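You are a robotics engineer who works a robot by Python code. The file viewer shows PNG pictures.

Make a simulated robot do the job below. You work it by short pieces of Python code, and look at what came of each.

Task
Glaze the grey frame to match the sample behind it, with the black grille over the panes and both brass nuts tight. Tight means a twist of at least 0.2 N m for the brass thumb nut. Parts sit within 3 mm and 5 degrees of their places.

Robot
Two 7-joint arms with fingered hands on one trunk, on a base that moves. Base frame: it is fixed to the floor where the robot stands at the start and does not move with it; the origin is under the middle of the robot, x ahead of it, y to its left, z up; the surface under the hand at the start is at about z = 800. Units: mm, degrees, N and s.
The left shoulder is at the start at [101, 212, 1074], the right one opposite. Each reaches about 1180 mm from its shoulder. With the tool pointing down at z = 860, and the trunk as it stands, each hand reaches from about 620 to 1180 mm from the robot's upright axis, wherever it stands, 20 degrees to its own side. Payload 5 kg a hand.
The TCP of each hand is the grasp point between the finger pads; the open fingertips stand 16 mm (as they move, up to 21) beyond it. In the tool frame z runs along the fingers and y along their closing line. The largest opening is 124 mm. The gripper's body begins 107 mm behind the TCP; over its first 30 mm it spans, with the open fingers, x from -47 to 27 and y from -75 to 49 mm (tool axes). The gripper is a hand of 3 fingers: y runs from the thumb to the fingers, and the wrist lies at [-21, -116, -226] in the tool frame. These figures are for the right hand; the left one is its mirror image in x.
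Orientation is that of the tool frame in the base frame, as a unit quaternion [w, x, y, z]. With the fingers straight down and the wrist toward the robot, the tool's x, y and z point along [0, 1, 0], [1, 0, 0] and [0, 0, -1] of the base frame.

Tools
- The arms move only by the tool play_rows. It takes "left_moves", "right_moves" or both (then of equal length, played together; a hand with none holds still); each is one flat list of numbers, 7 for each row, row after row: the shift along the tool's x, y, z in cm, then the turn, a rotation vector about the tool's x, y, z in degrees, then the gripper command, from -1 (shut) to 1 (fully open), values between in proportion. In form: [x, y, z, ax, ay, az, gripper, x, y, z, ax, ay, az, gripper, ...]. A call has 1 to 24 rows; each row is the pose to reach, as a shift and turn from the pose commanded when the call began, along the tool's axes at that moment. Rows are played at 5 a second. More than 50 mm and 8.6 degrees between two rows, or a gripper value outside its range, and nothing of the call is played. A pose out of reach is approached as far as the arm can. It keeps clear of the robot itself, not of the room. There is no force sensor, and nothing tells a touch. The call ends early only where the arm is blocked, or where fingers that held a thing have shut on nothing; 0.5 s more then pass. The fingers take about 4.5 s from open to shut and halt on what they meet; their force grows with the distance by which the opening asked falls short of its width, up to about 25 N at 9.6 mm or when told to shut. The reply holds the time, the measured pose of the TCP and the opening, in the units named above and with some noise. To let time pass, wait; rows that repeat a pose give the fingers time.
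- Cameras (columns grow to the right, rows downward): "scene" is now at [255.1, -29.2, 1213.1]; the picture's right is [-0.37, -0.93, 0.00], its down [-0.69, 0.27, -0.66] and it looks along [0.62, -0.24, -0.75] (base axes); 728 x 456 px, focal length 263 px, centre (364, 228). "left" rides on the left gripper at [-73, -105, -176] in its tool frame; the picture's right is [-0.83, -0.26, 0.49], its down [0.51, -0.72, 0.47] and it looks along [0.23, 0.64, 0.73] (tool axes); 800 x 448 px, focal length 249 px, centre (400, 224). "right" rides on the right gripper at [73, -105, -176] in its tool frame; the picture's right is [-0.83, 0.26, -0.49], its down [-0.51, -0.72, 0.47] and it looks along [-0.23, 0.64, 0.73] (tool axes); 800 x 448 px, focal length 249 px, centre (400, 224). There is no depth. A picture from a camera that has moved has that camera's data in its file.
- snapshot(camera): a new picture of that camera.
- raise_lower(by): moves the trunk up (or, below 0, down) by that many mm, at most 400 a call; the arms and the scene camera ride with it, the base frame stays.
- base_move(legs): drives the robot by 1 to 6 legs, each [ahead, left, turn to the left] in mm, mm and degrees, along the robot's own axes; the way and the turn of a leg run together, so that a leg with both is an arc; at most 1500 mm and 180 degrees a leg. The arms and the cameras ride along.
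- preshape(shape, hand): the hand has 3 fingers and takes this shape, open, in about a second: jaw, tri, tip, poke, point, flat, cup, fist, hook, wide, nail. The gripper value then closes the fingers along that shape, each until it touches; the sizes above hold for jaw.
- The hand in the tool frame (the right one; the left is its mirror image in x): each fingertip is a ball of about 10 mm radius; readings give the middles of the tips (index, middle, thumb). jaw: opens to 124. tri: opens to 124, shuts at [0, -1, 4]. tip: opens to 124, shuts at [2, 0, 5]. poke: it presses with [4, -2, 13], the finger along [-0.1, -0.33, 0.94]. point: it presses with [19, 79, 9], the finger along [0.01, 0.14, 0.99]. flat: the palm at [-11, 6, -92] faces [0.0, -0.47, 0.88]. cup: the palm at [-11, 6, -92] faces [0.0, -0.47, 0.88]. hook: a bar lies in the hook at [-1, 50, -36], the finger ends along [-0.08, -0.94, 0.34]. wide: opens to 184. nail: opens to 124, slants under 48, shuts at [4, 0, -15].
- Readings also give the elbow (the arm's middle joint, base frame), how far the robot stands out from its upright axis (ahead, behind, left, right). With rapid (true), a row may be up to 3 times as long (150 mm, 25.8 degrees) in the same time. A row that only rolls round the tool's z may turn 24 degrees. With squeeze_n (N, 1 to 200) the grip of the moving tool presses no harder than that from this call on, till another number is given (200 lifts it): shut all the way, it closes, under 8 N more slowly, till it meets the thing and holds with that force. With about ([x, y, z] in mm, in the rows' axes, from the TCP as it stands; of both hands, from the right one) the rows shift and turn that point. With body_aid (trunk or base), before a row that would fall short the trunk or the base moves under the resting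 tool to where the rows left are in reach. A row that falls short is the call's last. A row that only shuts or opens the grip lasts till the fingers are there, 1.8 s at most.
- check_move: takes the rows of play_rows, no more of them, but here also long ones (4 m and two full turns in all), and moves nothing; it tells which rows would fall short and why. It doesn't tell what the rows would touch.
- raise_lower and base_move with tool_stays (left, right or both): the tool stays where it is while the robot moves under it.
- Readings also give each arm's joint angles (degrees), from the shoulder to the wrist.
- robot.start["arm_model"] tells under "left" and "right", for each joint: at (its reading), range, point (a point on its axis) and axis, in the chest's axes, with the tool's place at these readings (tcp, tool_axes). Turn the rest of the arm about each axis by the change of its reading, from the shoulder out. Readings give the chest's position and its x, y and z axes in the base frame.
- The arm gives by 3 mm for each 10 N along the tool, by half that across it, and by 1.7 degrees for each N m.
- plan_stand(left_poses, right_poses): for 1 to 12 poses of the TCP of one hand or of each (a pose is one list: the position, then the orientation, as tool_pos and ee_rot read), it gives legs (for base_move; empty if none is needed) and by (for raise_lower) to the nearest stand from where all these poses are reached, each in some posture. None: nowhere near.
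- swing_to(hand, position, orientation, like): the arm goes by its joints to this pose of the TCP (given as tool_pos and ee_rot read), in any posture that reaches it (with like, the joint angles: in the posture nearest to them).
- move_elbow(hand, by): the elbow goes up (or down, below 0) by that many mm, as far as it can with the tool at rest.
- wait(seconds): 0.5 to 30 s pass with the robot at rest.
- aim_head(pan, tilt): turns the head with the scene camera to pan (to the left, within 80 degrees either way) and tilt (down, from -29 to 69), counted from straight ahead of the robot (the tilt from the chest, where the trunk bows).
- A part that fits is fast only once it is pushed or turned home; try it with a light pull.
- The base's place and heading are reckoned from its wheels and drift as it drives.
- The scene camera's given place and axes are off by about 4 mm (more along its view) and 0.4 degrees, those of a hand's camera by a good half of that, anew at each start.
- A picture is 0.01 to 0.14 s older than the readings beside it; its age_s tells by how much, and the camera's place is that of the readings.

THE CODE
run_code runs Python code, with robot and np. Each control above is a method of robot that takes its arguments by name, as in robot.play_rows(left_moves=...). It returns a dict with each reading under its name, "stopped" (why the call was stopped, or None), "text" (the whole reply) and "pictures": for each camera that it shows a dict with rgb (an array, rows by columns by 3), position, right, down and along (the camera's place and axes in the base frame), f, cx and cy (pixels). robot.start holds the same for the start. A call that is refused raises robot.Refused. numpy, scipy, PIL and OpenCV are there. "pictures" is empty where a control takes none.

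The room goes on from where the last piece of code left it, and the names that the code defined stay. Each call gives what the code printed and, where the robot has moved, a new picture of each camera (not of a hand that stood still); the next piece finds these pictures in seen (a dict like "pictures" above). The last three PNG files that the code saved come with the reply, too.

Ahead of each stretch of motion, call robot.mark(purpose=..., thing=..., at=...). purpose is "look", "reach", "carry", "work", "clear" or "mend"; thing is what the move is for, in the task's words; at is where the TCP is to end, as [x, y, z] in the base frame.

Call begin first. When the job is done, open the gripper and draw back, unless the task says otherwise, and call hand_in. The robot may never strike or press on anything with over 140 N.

Request:
begin()

```text
The code runs in /workdir/runs/start0.
time_s: 0.0
left_tool_pos: [822.4, 170.0, 1110.5]
left_ee_rot: [0.0, 0.707, 0.707, -0.001]
left_grip_width: 123.4
left_shape: jaw
left_fingertips: [[-8.9, 71.0, 3.8], [15.1, 71.0, 4.4], [0.4, -71.9, 1.9]]
left_joint angles: [113.8, 28.9, -35.1, 97.8, 47.3, -113.7, 38.0]
left_elbow: [525.8, 422.8, 1004.7]
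right_tool_pos: [611.4, -328.6, 1061.1]
right_ee_rot: [0.0, 0.707, 0.707, 0.0]
right_grip_width: 123.9
right_shape: jaw
right_fingertips: [[9.2, 70.9, 4.3], [-16.2, 72.9, 5.2], [0.1, -72.2, 1.8]]
right_joint angles: [99.4, 64.3, -24.4, 128.2, -106.5, 106.8, -133.2]
right_elbow: [314.4, -635.8, 1001.2]
trunk travel left (down, up): [-263.0, 301.0]
robot x, y, heading: [-0.6, 1.5, -0.1]
stands out: [918.0, 299.0, 520.0, 732.0]
chest position: [85.2, -0.0, 1085.5]
chest axes: [[0.8013, 0.0, -0.5983], [0.0, 1.0, 0.0], [0.5983, 0.0, 0.8013]]
head pan, tilt: [-21.6, 48.3]
at 0 s; pictures: scene, right, left
```

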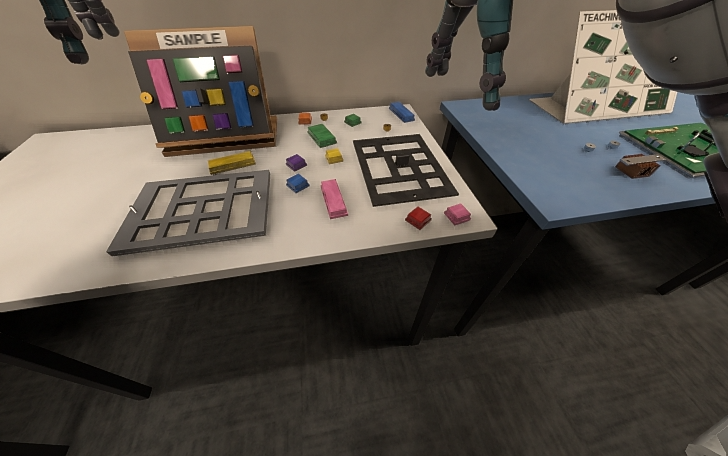

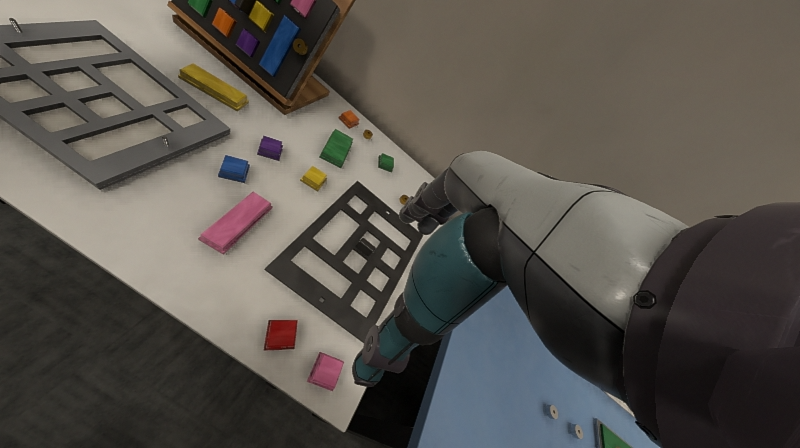

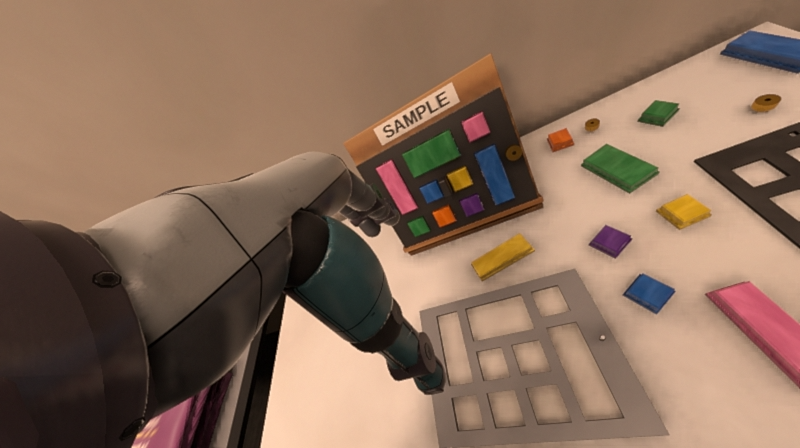

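```python
from PIL import Image
import cv2, json
print(robot.start.keys())
P=robot.start['pictures']
for k,v in P.items():
    print(k,{a:(b if a!='rgb' else b.shape) for a,b in v.items()})
print(robot.start['arm_model'])
def crop(pic,x0,y0,x1,y1,s,name,grid=0):
    im=Image.fromarray(pic['rgb']).crop((x0,y0,x1,y1)).resize((int((x1-x0)*s),int((y1-y0)*s)),Image.LANCZOS)
    im.save(name)
crop(P['scene'],90,10,310,270,5,'a.png')
crop(P['scene'],270,90,500,240,6,'b.png')
crop(P['left'],340,30,800,448,3,'c.png')
```

```text
dict_keys(['stopped', 'text', 'time_s', 'left_tool_pos', 'left_ee_rot', 'left_grip_width', 'left_shape', 'left_fingertips', 'left_joint angles', 'left_elbow', 'right_tool_pos', 'right_ee_rot', 'right_grip_width', 'right_shape', 'right_fingertips', 'right_joint angles', 'right_elbow', 'trunk travel left (down, up)', 'robot x, y, heading', 'stands out', 'chest position', 'chest axes', 'head pan, tilt', 'pictures', 'arm_model'])
scene {'position': array([ 255.1,  -29.2, 1213.1]), 'right': array([-0.368 , -0.9298,  0.    ]), 'down': array([-0.6945,  0.2749, -0.6649]), 'along': array([ 0.6182, -0.2447, -0.747 ]), 'f': 263.3, 'cx': 364.0, 'cy': 228.0, 'age_s': 0.046, 'rgb': (456, 728, 3)}
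right {'position': array([ 505.9, -255.7, 1235.7]), 'right': array([ 0.2615, -0.8303,  0.4921]), 'down': array([-0.7225, -0.5064, -0.4706]), 'along': array([ 0.64  , -0.2325, -0.7323]), 'f': 249.2, 'cx': 400.0, 'cy': 224.0, 'age_s': 0.051, 'rgb': (448, 800, 3)}
left {'position': array([ 716.6,   97.1, 1287.8]), 'right': array([-0.2611, -0.8309, -0.4913]), 'down': array([-0.7212,  0.5062, -0.4729]), 'along': array([ 0.6417,  0.2308, -0.7314]), 'f': 249.2, 'cx': 400.0, 'cy': 224.0, 'age_s': 0.026, 'rgb': (448, 800, 3)}
{'left': {'at': [113.83, 28.95, -35.11, 97.78, 47.32, -113.66, 38.03], 'range': [[-66.0, 170.0], [-23.0, 147.0], [-147.0, 147.0], [2.0, 144.0], [-164.0, 164.0], [-115.0, 115.0], [-172.0, 172.0]], 'point': [[20.0, 127.9, 0.0], [20.0, 211.7, 0.0], [134.9, 281.2, 50.7], [400.2, 425.2, 200.0], [402.4, 360.3, 330.6], [347.3, 190.8, 572.3], [400.1, 190.8, 556.9]], 'axis': [[0.0, -1.0, 0.0], [-0.404, 0.0, 0.9147], [-0.8004, -0.484, -0.3536], [0.5946, -0.7158, -0.3662], [0.1834, 0.5642, -0.805], [-0.1724, -0.7877, -0.5914], [-0.96, 0.0, 0.2799]], 'slides': [False, False, False, False, False, False, False], 'tcp': [575.0, 169.5, 460.9], 'tool_axes': [[0.0, 1.0, -0.0001], [0.8013, 0.0001, 0.5983], [0.5983, -0.0001, -0.8013]]}, 'right': {'at': [99.42, 64.25, -24.4, 128.18, -106.49, 106.77, -133.22], 'range': [[-66.0, 170.0], [-23.0, 147.0], [-147.0, 147.0], [2.0, 144.0], [-164.0, 164.0], [-115.0, 115.0], [-172.0, 172.0]], 'point': [[20.0, -128.0, 0.0], [20.0, -211.7, 0.0], [81.5, -341.0, 10.2], [232.9, -636.2, 68.4], [236.6, -559.0, 192.1], [208.5, -349.5, 405.3], [261.3, -349.5, 389.9]], 'axis': [[0.0, -1.0, 0.0], [0.1636, 0.0, -0.9865], [0.4286, -0.9007, 0.0711], [-0.8768, -0.3956, 0.2733], [-0.0935, 0.6979, 0.7101], [-0.2035, 0.6848, -0.6998], [0.9601, -0.0004, -0.2796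]], 'slides': [False, False, False, False, False, False, False], 'tcp': [436.2, -328.2, 294.0], 'tool_axes': [[0.0004, 1.0, -0.0002], [0.8011, -0.0002, 0.5985], [0.5985, -0.0004, -0.8011]]}}
at 0 s; pictures: a.png, b.png, c.png
```

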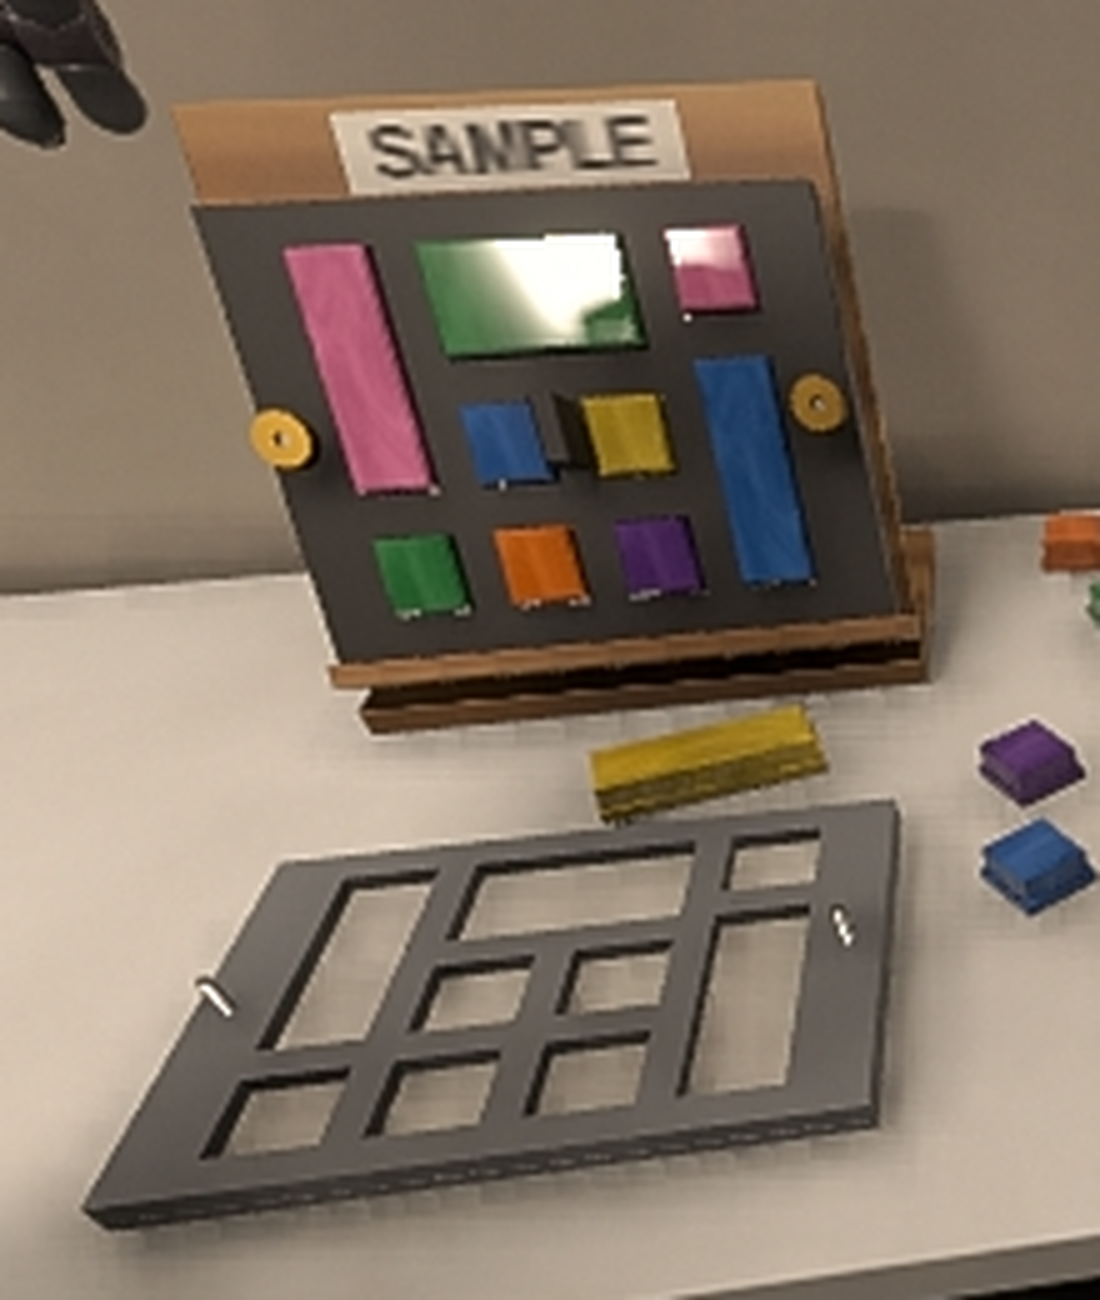

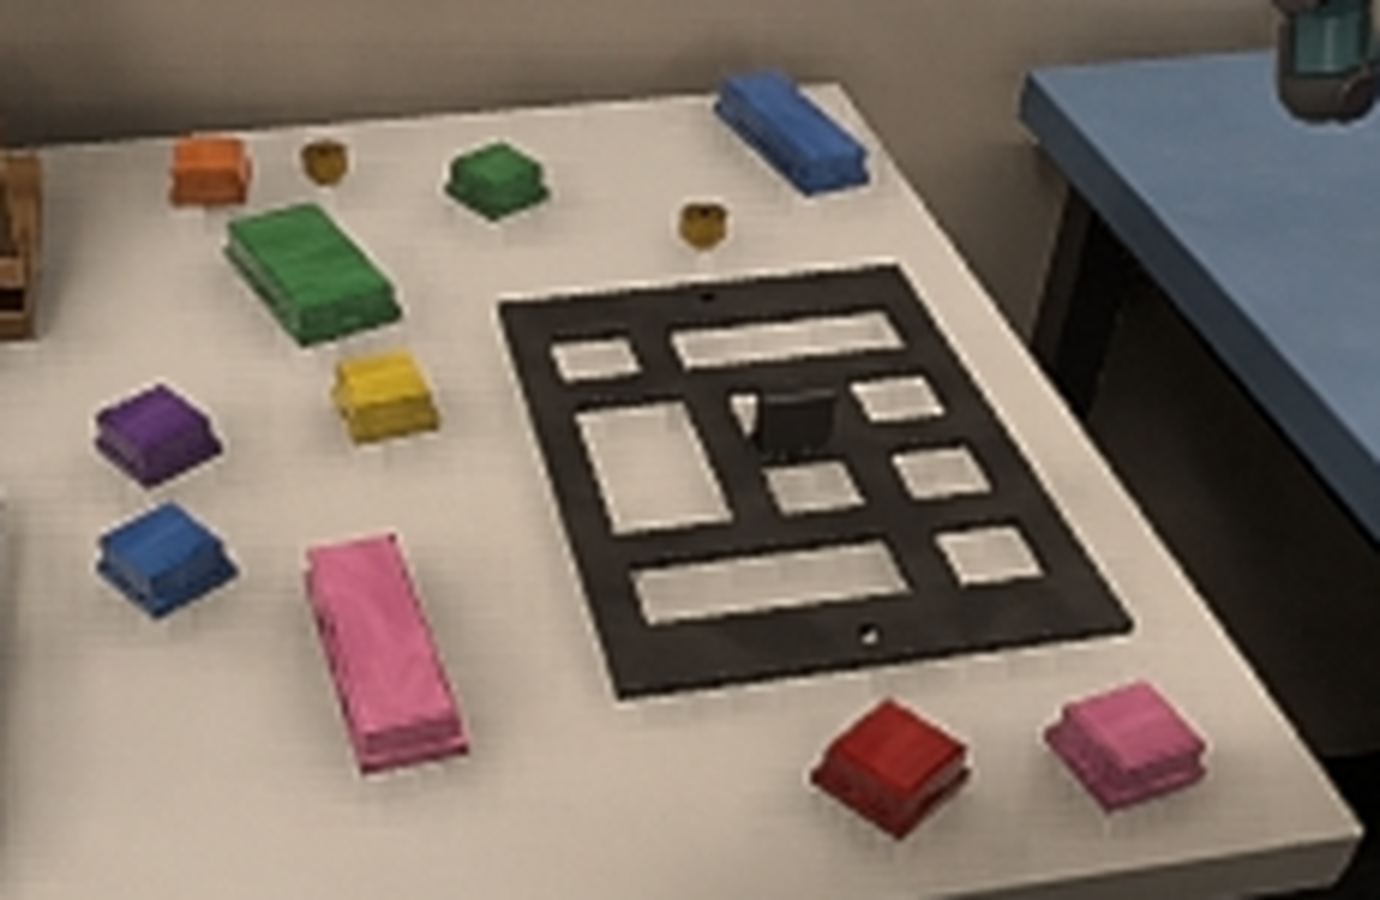

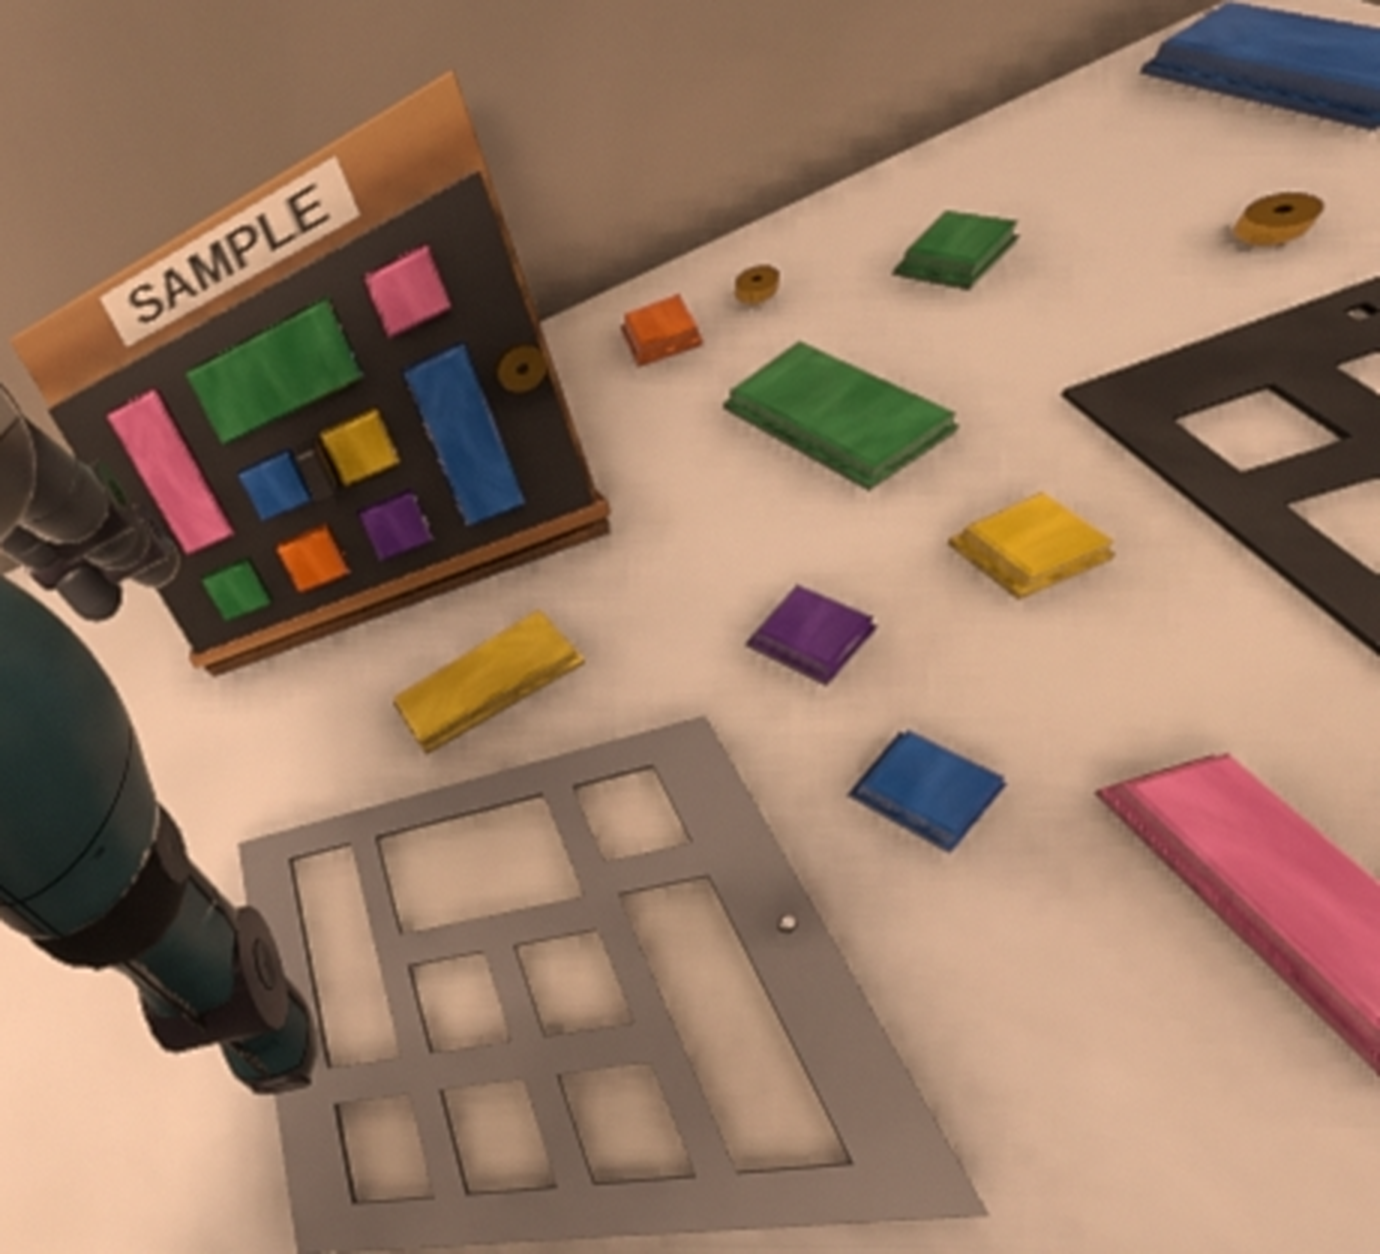

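```python
def snap(cam,n=4):
    ps=[robot.snapshot(camera=cam)['pictures'][cam] for i in range(n)]
    p=dict(ps[-1])
    p['rgb']=np.clip(np.mean([q['rgb'].astype(float) for q in ps],0)+.5,0,255).astype(np.uint8)
    for k in ['position','right','down','along']:
        p[k]=np.mean([q[k] for q in ps],0)
    return p
S0={c:snap(c,8) for c in ['scene','left','right']}
for k,v in S0.items():
    print(k,{a:(b if a!='rgb' else b.shape) for a,b in v.items()})
crop(S0['right'],0,0,260,200,5,'a.png')
crop(S0['right'],190,100,440,280,6,'b.png')
crop(S0['right'],240,170,440,400,5,'c.png')
print(robot.snapshot(camera='scene')['text'])
```

```text
scene {'position': array([ 255.1,  -29.2, 1213.1]), 'right': array([-0.368 , -0.9298,  0.    ]), 'down': array([-0.6945,  0.2749, -0.6649]), 'along': array([ 0.6182, -0.2447, -0.747 ]), 'f': 263.3, 'cx': 364.0, 'cy': 228.0, 'age_s': 0.046, 'rgb': (456, 728, 3)}
left {'position': array([ 716.6,   97.1, 1287.8]), 'right': array([-0.2611, -0.8309, -0.4913]), 'down': array([-0.7212,  0.5062, -0.4729]), 'along': array([ 0.6417,  0.2308, -0.7314]), 'f': 249.2, 'cx': 400.0, 'cy': 224.0, 'age_s': 0.026, 'rgb': (448, 800, 3)}
right {'position': array([ 505.9, -255.7, 1235.7]), 'right': array([ 0.2615, -0.8303,  0.4921]), 'down': array([-0.7225, -0.5064, -0.4706]), 'along': array([ 0.64  , -0.2325, -0.7323]), 'f': 249.2, 'cx': 400.0, 'cy': 224.0, 'age_s': 0.051, 'rgb': (448, 800, 3)}
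taken
at 0 s; pictures: a.png, b.png, c.png
```

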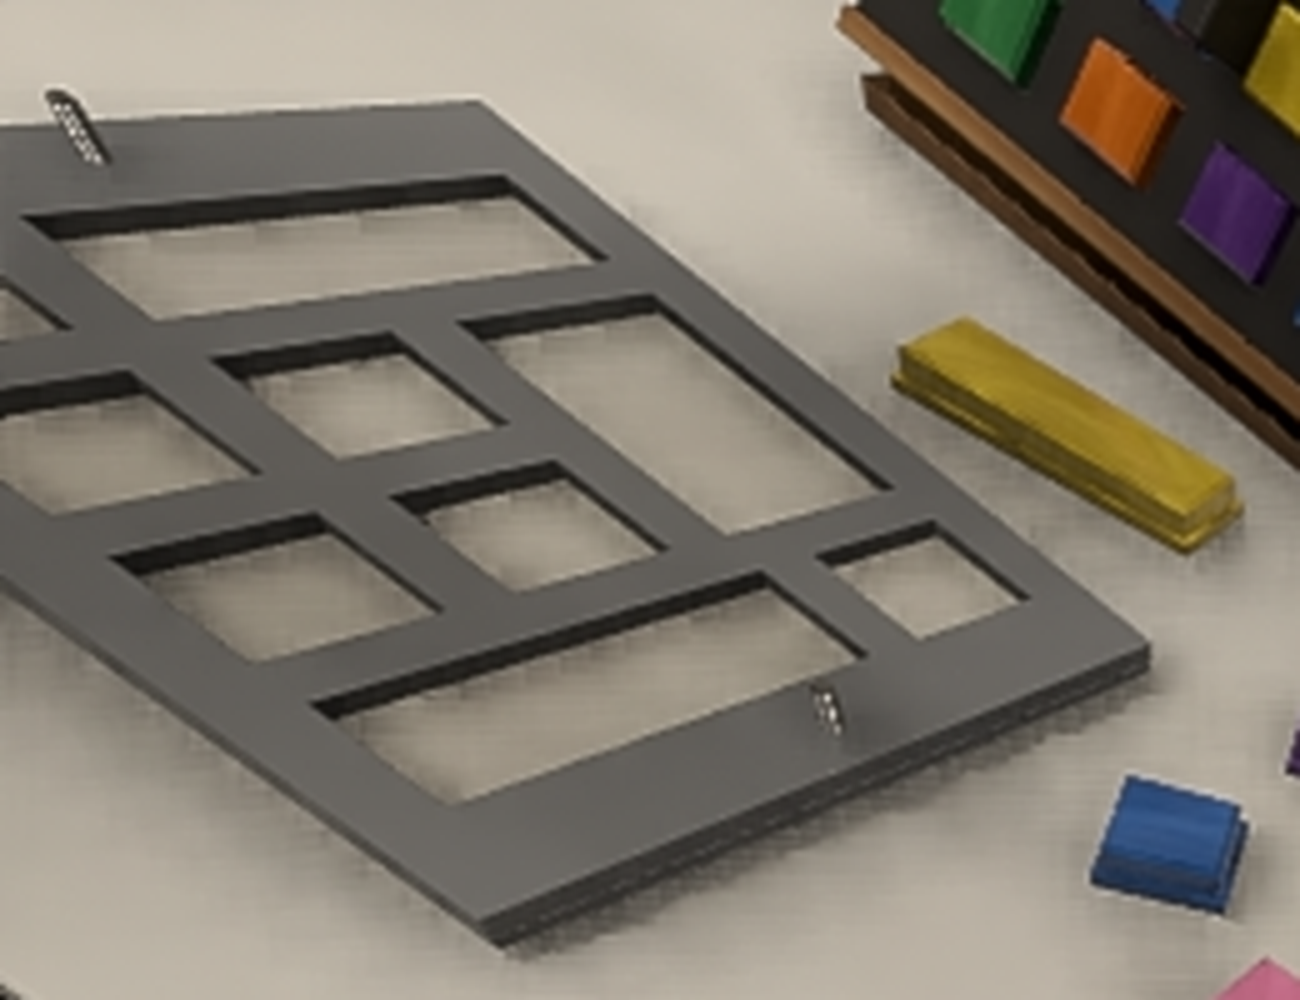

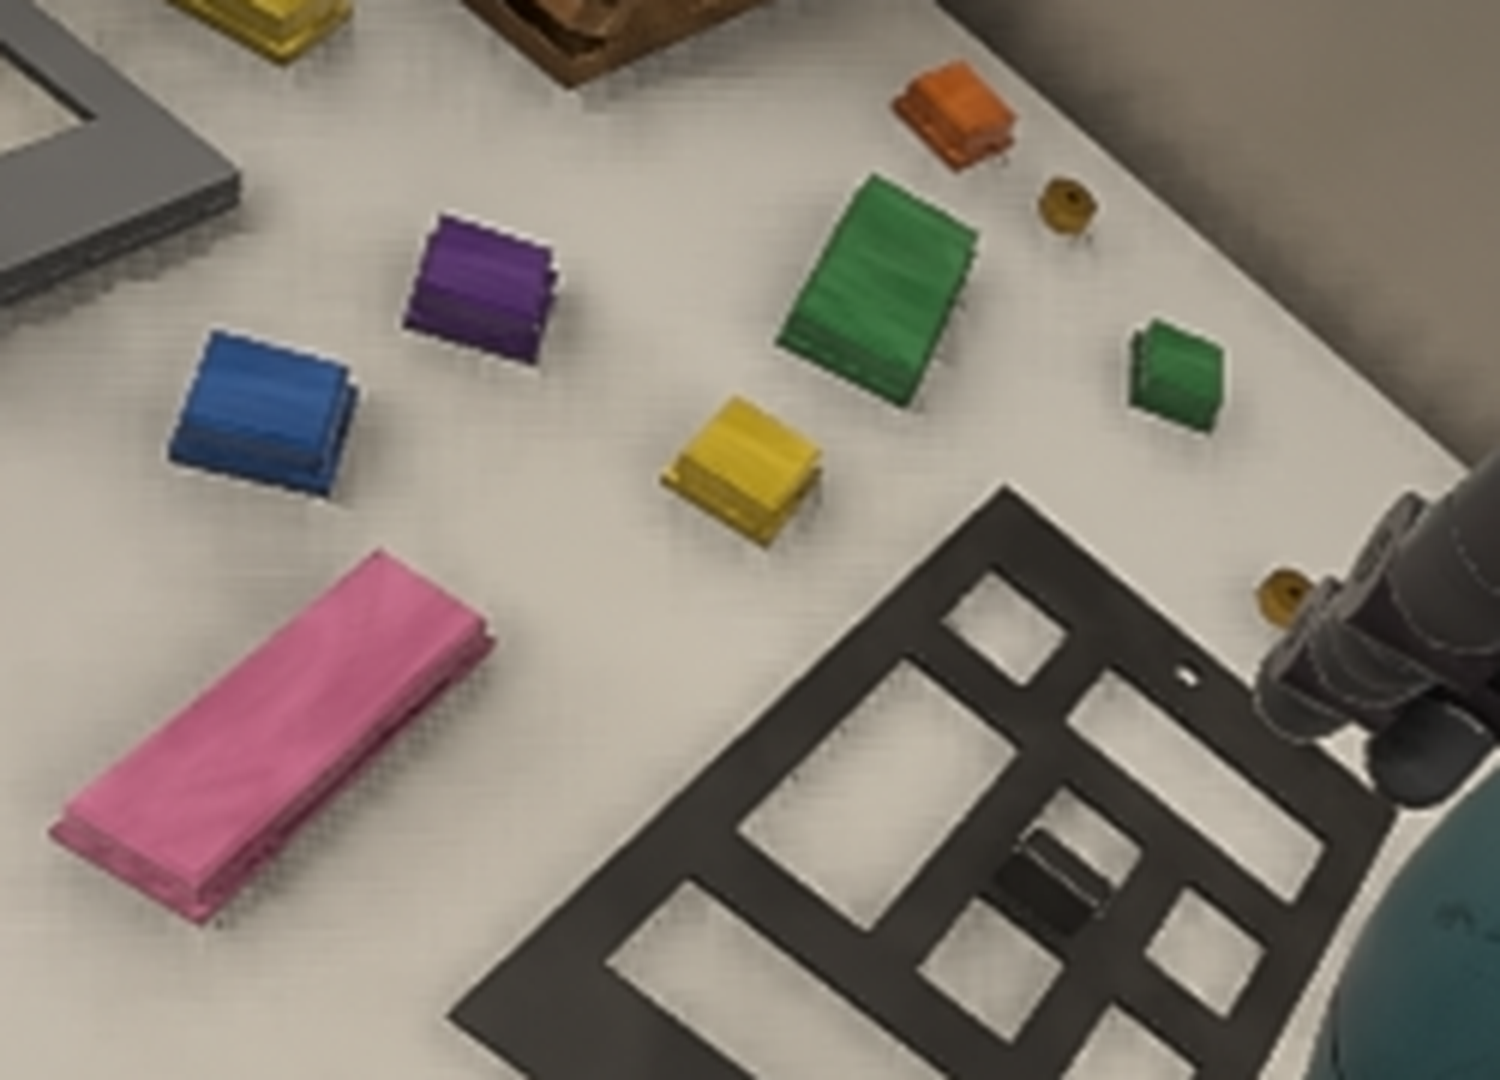

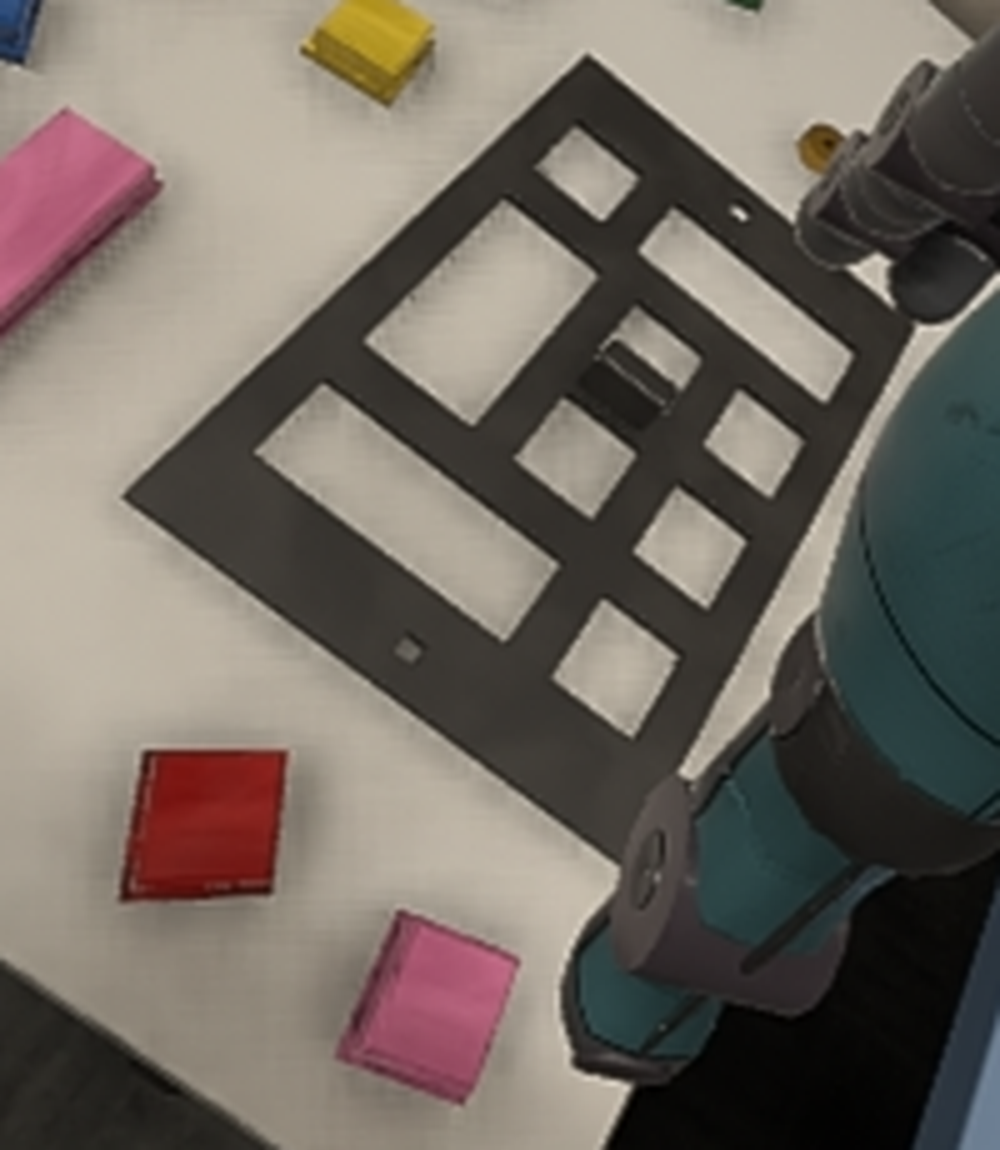

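```python
np.set_printoptions(precision=1,suppress=True,linewidth=160)
def ray(p,u,v):
    d=p['along']+p['right']*(u-p['cx'])/p['f']+p['down']*(v-p['cy'])/p['f']
    return np.array(p['position'],float),d/np.linalg.norm(d)
def onz(p,u,v,z):
    o,d=ray(p,u,v); return o+d*(z-o[2])/d[2]
def proj(p,X):
    X=np.asarray(X,float)-p['position']
    w=X@p['along']
    return np.stack([p['cx']+p['f']*(X@p['right'])/w,p['cy']+p['f']*(X@p['down'])/w],-1)
def tri(obs):
    A=np.zeros((3,3));b=np.zeros(3)
    for p,(u,v) in obs:
        o,d=ray(p,u,v);M=np.eye(3)-np.outer(d,d);A+=M;b+=M@o
    X=np.linalg.solve(A,b)
    return X,[proj(p,X)-np.array(uv) for p,uv in obs]
def C(x0,y0,s): return lambda X,Y:(x0+X/s,y0+Y/s)
sa=C(90,10,5);sb=C(270,90,6);lc=C(340,30,3);ra=C(0,0,5);rb=C(190,100,6);rc=C(240,170,5)
s,l,r=S0['scene'],S0['left'],S0['right']
pts={
'fFL':[(s,sa(281,862)),(l,lc(240,845)),(r,ra(478,100))],
'fFR':[(s,sa(896,799)),(l,lc(706,716)),(r,ra(1150,643))],
'fNR':[(s,sa(878,1104)),(l,lc(988,1214)),(r,ra(484,922))],
'gA':[(s,sb(498,302)),(l,lc(1062,392)),(r,rc(588,54))],
'gD':[(s,sb(618,695)),(r,rc(122,496))],
'gB':[(s,sb(896,262)),(r,rc(915,325))],
'gh1':[(s,sb(708,297)),(l,lc(1362,311)),(r,rc(740,210))],
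'gh2':[(s,sb(868,633)),(r,rc(408,650))],
'nut1':[(s,sb(325,150)),(l,lc(757,278)),(r,rb(1072,198))],
'nut2':[(s,sb(704,212)),(l,lc(1283,209)),(r,rb(1293,592))],
'studR_top':[(s,sa(838,908)),(l,lc(787,922)),(r,ra(820,688))],
'studL_top':[(s,sa(203,983)),(r,ra(56,95))],
'bluetop1':[(s,sb(170,505)),(l,lc(910,732)),(r,rb(347,367))],
'pinkLtop':[(s,sb(395,535)),(l,lc(1228,757)),(r,rb(488,620))],
'greenTopFL':[(s,sb(230,220)),(l,lc(800,343)),(r,rb(873,174))],
'tablecorner':[(s,sb(1362,830)),(r,(346,431))],
}
for k,o in pts.items():
    X,e=tri(o);print(k,X,np.array(e).ravel())
print(onz(s,*sa(84,1209),810))
```

```text
fFL [900.9 266.1 822.3] [-0.1 -0.1  0.1 -1.2 -1.7  0.2]
fFR [849.7  -9.3 819.7] [-0.4 -0.3 -0.  -0.5 -0.3  0.8]
fNR [647.8  28.  819.2] [-1.1 -0.3  0.1 -2.4 -1.5  1.7]
gA [ 925.8 -258.5  806.3] [-0.4 -0.2  0.2 -0.3  0.1  0.6]
gD [ 650.9 -206.1  802.8] [-0.7 -0.3  0.3  1. ]
gB [ 886.6 -457.5  807.6] [-0.6 -0.2  0.3  0.8]
gh1 [ 891.6 -355.7  807.8] [-0.5 -0.5 -0.7  1.2  0.6  0.6]
gh2 [ 646.  -309.6  804. ] [-0.7 -0.2  0.3  1. ]
nut1 [1092.  -218.8  816.6] [-0.5 -0.2  0.2  0.3  0.4  0.4]
nut2 [ 952.6 -381.4  817.5] [-0.4 -0.4 -0.6  1.3  0.7  0.4]
studR_top [751.7  24.8 837. ] [-0.3 -0.2 -0.1 -1.  -0.7  0.7]
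studL_top [802.7 275.9 834.8] [-0.4 -0.3  0.4  0.7]
bluetop1 [803.9 -73.8 821.1] [-0.  -0.5 -0.7 -0.4 -0.6  0.9]
pinkLtop [ 750.3 -151.9  821.7] [-0.4 -0.3 -0.4 -1.1 -0.7  1.1]
greenTopFL [ 994.6 -157.7  847.8] [ 2.9 -4.5 -6.1 11.1  1.8 -0.6]
tablecorner [ 498.3 -427.7  793.5] [-1.2 -0.1  0.7  1.7]
[712.  314.6 810. ]
at 0 s; pictures: none, as the robot has not moved
```

```python
from PIL import ImageDraw
def rect(p,xc,yc,z,hx,hy,s=4,name=None,ang=0,grid=20):
    # top-down map: up = local +x, right = local -y
    H=int(2*hx*s);W=int(2*hy*s)
    a=hx-(np.arange(H)+.5)/s; b=hy-(np.arange(W)+.5)/s
    A,B=np.meshgrid(a,b,indexing='ij')
    c,sn=np.cos(np.radians(ang)),np.sin(np.radians(ang))
    X=np.stack([xc+c*A-sn*B,yc+sn*A+c*B,np.full_like(A,z)],-1)
    uv=proj(p,X)-.5
    im=cv2.remap(p['rgb'],uv[...,0].astype(np.float32),uv[...,1].astype(np.float32),cv2.INTER_CUBIC)
    im=Image.fromarray(im)
    if grid:
        d=ImageDraw.Draw(im,'RGBA')
        ox,oy=(xc,yc) if ang==0 else (0,0)
        for g in np.arange(np.ceil((ox-hx)/grid)*grid,ox+hx,grid):
            yy=(hx-(g-ox))*s; d.line([(0,yy),(W,yy)],fill=(0,255,255,70)); d.text((2,yy),'%d'%g,fill=(255,0,0,255))
        for g in np.arange(np.ceil((oy-hy)/grid)*grid,oy+hy,grid):
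            xx=(hy-(g-oy))*s; d.line([(xx,0),(xx,H)],fill=(0,255,255,70)); d.text((xx,2),'%d'%g,fill=(255,0,0,255))
    if name: im.save(name)
    return im
rect(l,775,147,819,125,165,4,'a.png',ang=-10.5)
rect(r,775,147,819,125,165,4,'b.png',ang=-10.5)
rect(s,820,-80,803,380,480,1.5,'c.png',grid=50)
```

```text
at 0 s; pictures: a.png, b.png, c.png
```

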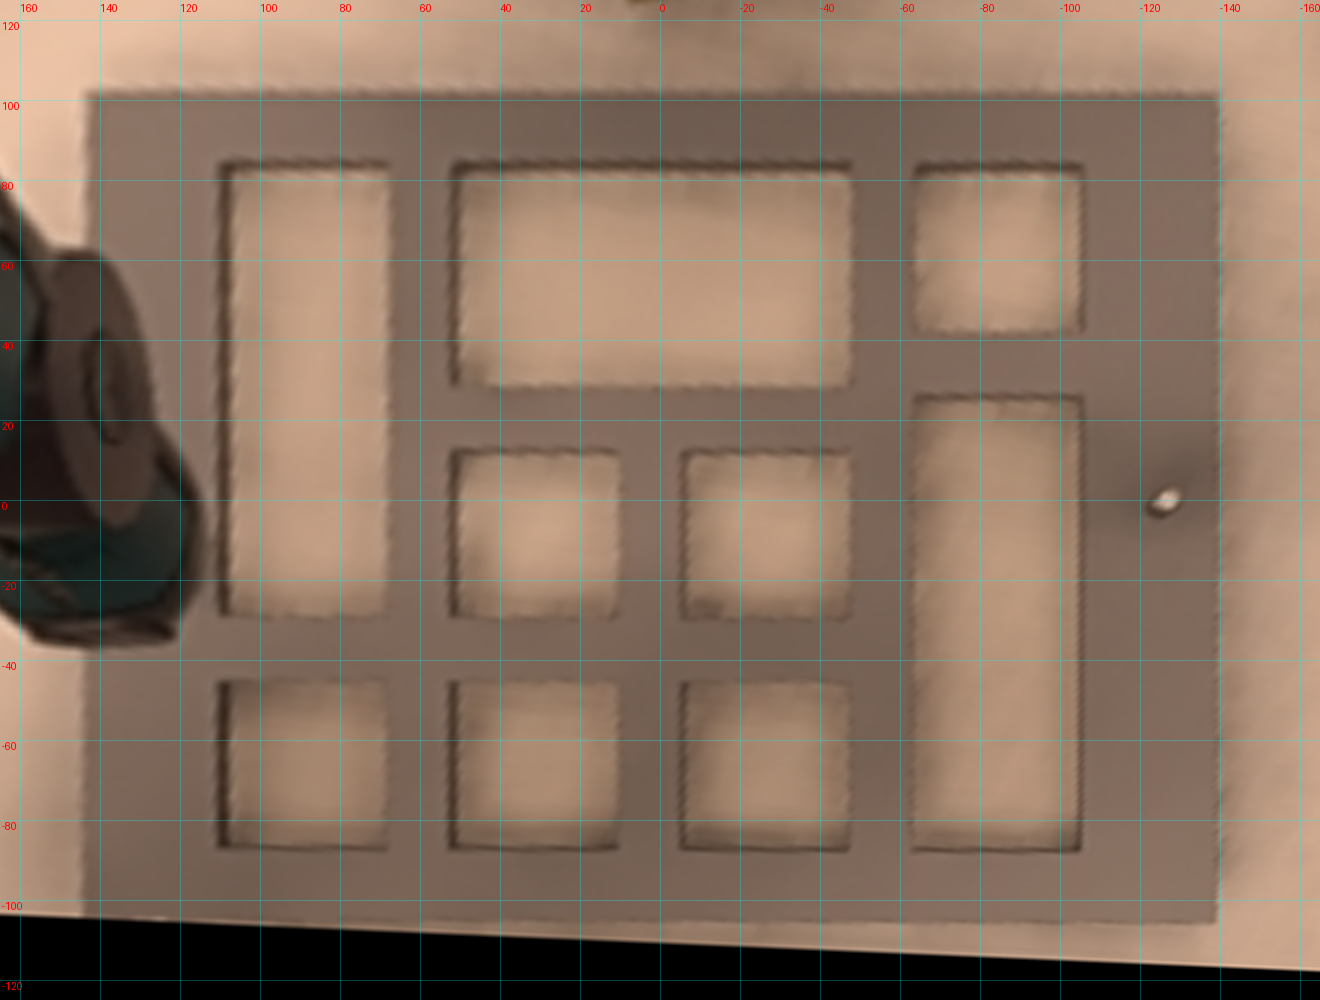

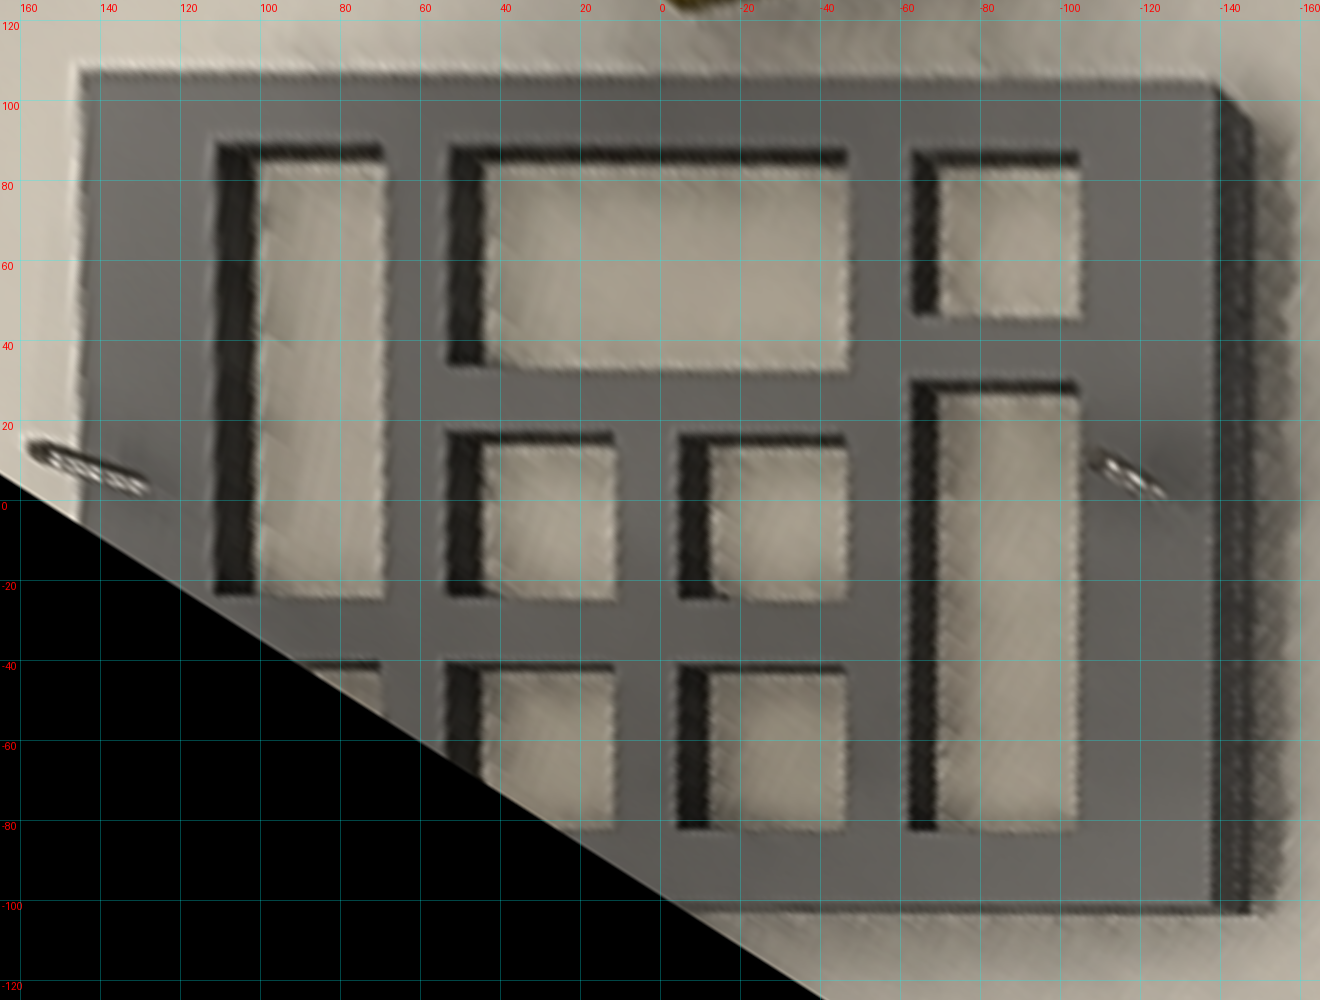

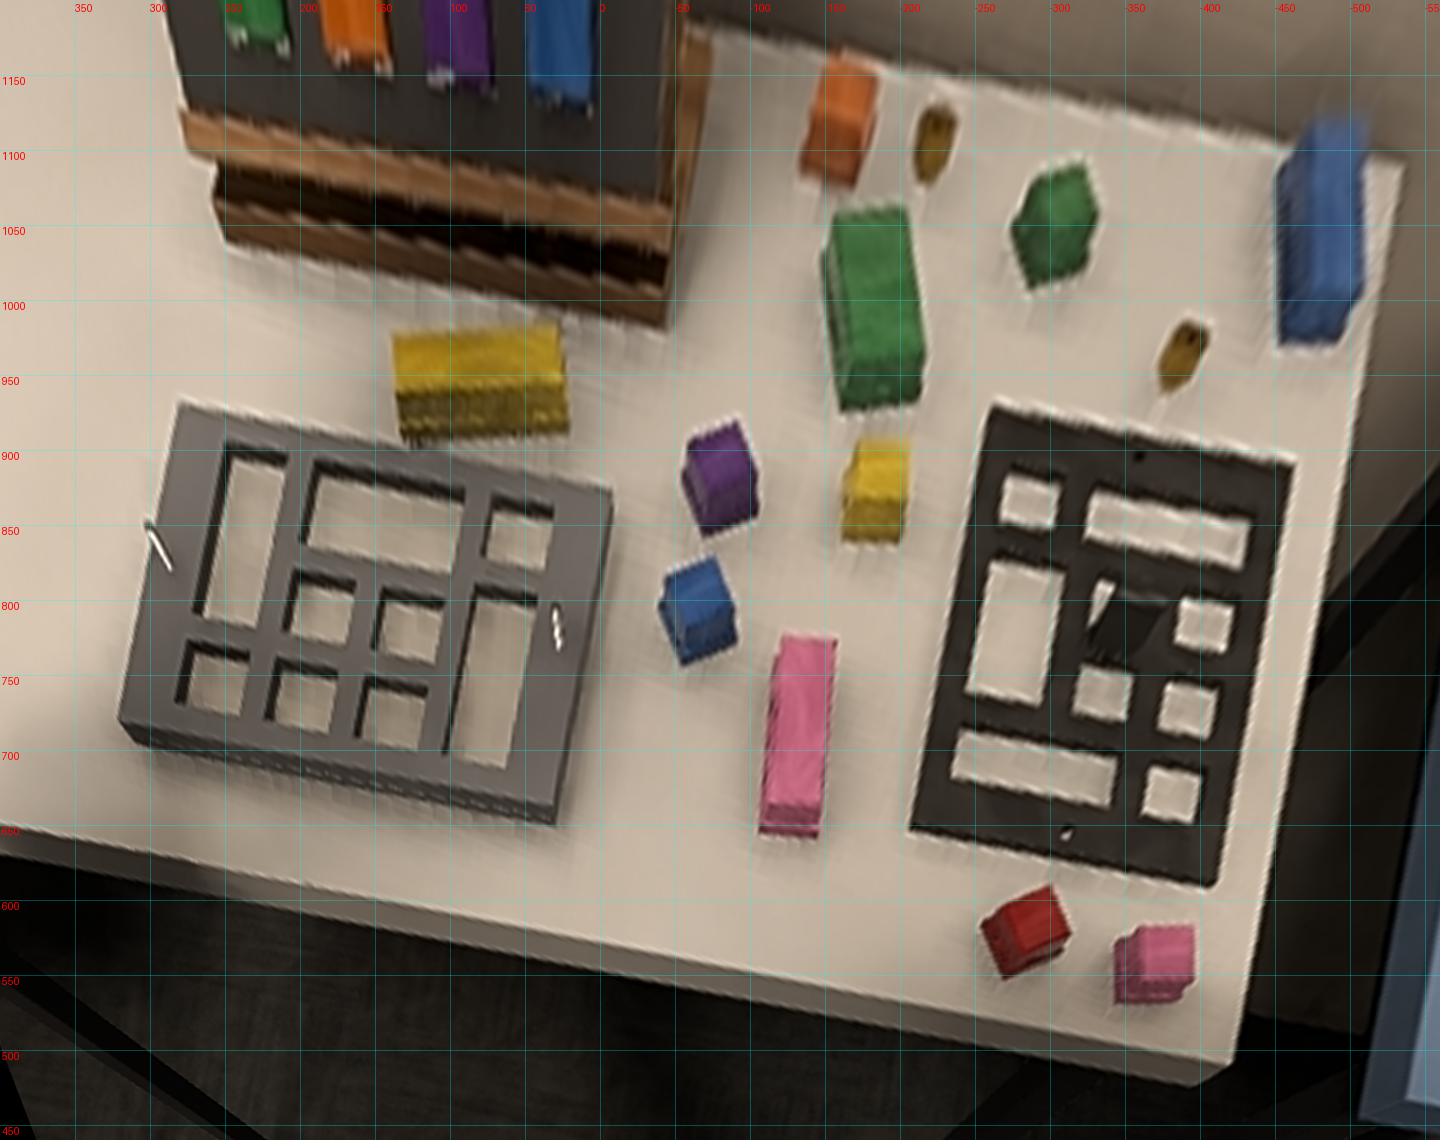

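```python
from scipy.spatial.transform import Rotation as Rot
from scipy.optimize import least_squares
from scipy.ndimage import map_coordinates, gaussian_filter, gaussian_filter1d
np.set_printoptions(precision=2,suppress=True,linewidth=170)
a1=robot.snapshot(camera='right')['pictures']['right']['rgb'].astype(int);a2=robot.snapshot(camera='right')['pictures']['right']['rgb'].astype(int)
print('noise',np.std(a1-a2))
def Rz(a):
    a=np.radians(a);return np.array([[np.cos(a),-np.sin(a),0],[np.sin(a),np.cos(a),0],[0,0,1]])
def camR(p): 
    M=np.stack([p['right'],p['down'],p['along']],1);U,_,V=np.linalg.svd(M);return U@V
def adj(p,d):
    # d: shift (mm) and turn (deg) in camera axes
    R=camR(p);q=dict(p);q['position']=p['position']+R@np.array(d[:3])
    R=R@Rot.from_rotvec(np.radians(d[3:6])).as_matrix()
    q['right'],q['down'],q['along']=R.T
    return q
def layout(w,web,gh):
    # pockets in frame coords (x far, y left): name->(cx,cy,lx,ly)
    pt=w+web; H=2*pt+gh; L=H-pt
    y=[1.5*pt,.5*pt,-.5*pt,-1.5*pt]; x0=-H/2
    return {'pinkL':(H/2-L/2,y[0],L,w),'greenW':(H/2-gh/2,0,gh,2*w+web),'pink':(H/2-w/2,y[3],w,w),
            'blue':(x0+pt+w/2,y[1],w,w),'yellow':(x0+pt+w/2,y[2],w,w),'blueL':(x0+L/2,y[3],L,w),
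            'green':(x0+w/2,y[0],w,w),'orange':(x0+w/2,y[1],w,w),'purple':(x0+w/2,y[2],w,w)}
def rect_samples(cx,cy,lx,ly,nx,ny,sign):
    # points, tangent, outward normal of material (sign=+1 outer boundary, -1 hole)
    P=[];N=[]
    for sx in(1,-1):
        for t in (np.arange(ny)+1)/(ny+1)-.5: P.append((cx+sx*lx/2,cy+t*ly,0));N.append((sx*sign,0,0))
    for sy in(1,-1):
        for t in (np.arange(nx)+1)/(nx+1)-.5: P.append((cx+t*lx,cy+sy*ly/2,0));N.append((0,sy*sign,0))
    return np.array(P,float),np.array(N,float)
NOM=layout(42,16,56)
def plate_pts(w,web,gh,OX,OY,shrink=0,step=3.):
    Ps=[];Ns=[];names=[]
    for k,(cx,cy,lx,ly) in layout(w,web,gh).items():
        P,N=rect_samples(cx,cy,lx-shrink,ly-shrink,int(NOM[k][2]/step),int(NOM[k][3]/step),-1);Ps.append(P);Ns.append(N);names+=[k]*len(P)
    P,N=rect_samples(0,0,OX,OY,int(208/step),int(284/step),1);Ps.append(P);Ns.append(N);names+=['outer']*len(P)
    return np.vstack(Ps),np.vstack(Ns),np.array(names)
def gray(p): return p['rgb'].astype(float).mean(2)
def find_edges(p,X,N,pol,rng=3.,minc=12,img=None):
    g=gray(p) if img is None else img
    T=np.cross(N,[0,0,1.]); uv=proj(p,X); t=proj(p,X+T*.5)-uv; t/=np.linalg.norm(t,axis=1)[:,None]
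    n=np.stack([t[:,1],-t[:,0]],1); sg=np.sign(((proj(p,X+N*.5)-uv)*n).sum(1)); n*=sg[:,None]
    ss=np.arange(-rng-1.5,rng+1.51,.125)
    prof=0
    for o in(-.7,0,.7):
        q=uv[:,None,:]+n[:,None,:]*ss[None,:,None]+o*t[:,None,:]-.5
        prof=prof+map_coordinates(g,[q[...,1],q[...,0]],order=3,mode='nearest')/3
    d=gaussian_filter1d(prof,3,axis=1,order=1)*8*np.asarray(pol).reshape(-1,1)
    d[:,np.abs(ss)>rng]=-1e3
    i=d.argmax(1);ar=np.arange(len(X));c=d[ar,i]
    a,b=d[ar,i-1],d[ar,i+1]
    ok=(c>minc)&(a>-999)&(b>-999)
    off=ss[i]+.125*.5*(a-b)/np.minimum(a-2*c+b,-1e-6)
    H,W=g.shape
    ok&=(uv[:,0]>4)&(uv[:,0]<W-4)&(uv[:,1]>4)&(uv[:,1]<H-4)&((X-p['position'])@p['along']>30)
    return uv+n*off[:,None],n,ok,c
def overlay(p,segs,box,s,name,pts=None,col=(0,255,0)):
    x0,y0,x1,y1=[int(v) for v in box]
    im=Image.fromarray(p['rgb']).crop((x0,y0,x1,y1)).resize((int((x1-x0)*s),int((y1-y0)*s)),Image.BICUBIC)
    d=ImageDraw.Draw(im)
    for a,b in segs:
        if (np.array(a)-p['position'])@p['along']<10 or (np.array(b)-p['position'])@p['along']<10: continue
        u=(proj(p,np.array([a,b]))-[x0,y0])*s; d.line([tuple(u[0]),tuple(u[1])],fill=col)
    if pts is not None:
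        for u in (np.array(pts)-[x0,y0])*s: d.ellipse([u[0]-1,u[1]-1,u[0]+1,u[1]+1],fill=(255,0,0))
    if name: im.save(name)
    return im
def rect_segs(pose,cx,cy,lx,ly,dz=0):
    c=[np.array(pose[:3])+Rz(pose[3])@[cx+a*lx/2,cy+b*ly/2,dz] for a,b in[(1,1),(1,-1),(-1,-1),(-1,1)]]
    return [(c[i],c[(i+1)%4]) for i in range(4)]
# params: frame x,y,z,yaw | grille x,y,z,yaw | w,web,gh,OX,OY,shrink,depth,fthick,gthick | 3 cams*7
x=np.array([776,149,819,-10.5, 768,-332,805,79.2, 42,15.6,56,207,284,4,6,13,3]+[0]*21,float)
cams=[s,l,r]
def model_pts(x,which,p):
    w,web,gh,OX,OY,sh,dep,ft,gt=x[8:17]
    pose=x[0:4] if which=='f' else x[4:8]
    P,N,nm=plate_pts(w,web,gh,OX,OY,0 if which=='f' else sh)
    R=Rz(pose[3]);X=P@R.T+pose[:3];N=N@R.T
    return X,N,nm
def collect(x,p,which,rng):
    X,N,nm=model_pts(x,which,p)
    v=p['position']-X; facing=(v*N).sum(1)>0
    drop=np.where(nm=='outer',x[15],x[14]) if which=='f' else np.full(len(X),x[16])
    Xb=X.copy();Xb[:,2]-=drop*facing
    e,n,ok,c=find_edges(p,Xb,N,1,rng)
    out=[(np.where(ok)[0],facing[ok],e[ok],n[ok],1)]
    if which=='f':
        wpx=np.abs(((proj(p,Xb)-proj(p,X))*n).sum(1))
        e,n,ok,c=find_edges(p,X,N,-1,min(rng,2),6); ok&=facing&(wpx>2.2)
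        out.append((np.where(ok)[0],np.zeros(ok.sum(),bool),e[ok],n[ok],-1))
    return out
def resid_obs(x,p,which,obs,bias):
    X,N,nm=model_pts(x,which,p)
    drop=np.where(nm=='outer',x[15],x[14]) if which=='f' else np.full(len(X),x[16])
    r_=[]
    for idx,fc,e,n,pol in obs:
        Y=X[idx].copy();Y[:,2]-=drop[idx]*fc
        r_.append(((proj(p,Y)-e)*n).sum(1)+bias*pol)
    return np.concatenate(r_)
sig=np.array([[4,4,6,.4,.4,.4,.3],[2.3,2.3,3.5,.25,.25,.25,.3],[2.3,2.3,3.5,.25,.25,.25,.3]])
for rng in(4,2.5,1.5):
    O={(i,wh):collect(x,adj(cams[i],x[17+7*i:23+7*i]),wh,rng) for i in range(3) for wh in'fg'}
    def F(x,full=False):
        rr={k:resid_obs(x,adj(cams[k[0]],x[17+7*k[0]:23+7*k[0]]),k[1],o,x[23+7*k[0]]) for k,o in O.items()}
        if full: return rr
        e=np.concatenate(list(rr.values()))/.3
        e=np.sign(e)*np.sqrt(np.log1p(e*e))*.5
        return np.concatenate([e,x[17:]/sig.ravel()])
    x=least_squares(F,x,x_scale='jac').x
print(x[:4],x[4:8],x[8:17]);print(x[17:].reshape(3,7))
print({k:(len(v),round(np.median(np.abs(v)),2)) for k,v in F(x,True).items()})
X0=x.copy()
```

```text
noise 1.1499830768118147
[776.67 150.15 817.32 -10.76] [ 770.54 -334.22  804.65   79.42] [ 41.77  16.11  55.74 207.37 283.35   3.88   7.66  14.59   4.62]
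[[-1.55  0.34  0.68  0.1   0.08 -0.26 -0.06]
 [ 0.79 -0.02  2.8   0.12 -0.12  0.05  0.07]
 [ 0.58 -0.08 -3.47 -0.12  0.13 -0.27 -0.06]]
{(0, 'f'): (1282, np.float64(0.09)), (0, 'g'): (930, np.float64(0.08)), (1, 'f'): (781, np.float64(0.11)), (1, 'g'): (179, np.float64(0.12)), (2, 'f'): (1102, np.float64(0.08)), (2, 'g'): (943, np.float64(0.04))}
at 0 s; pictures: none, as the robot has not moved
```

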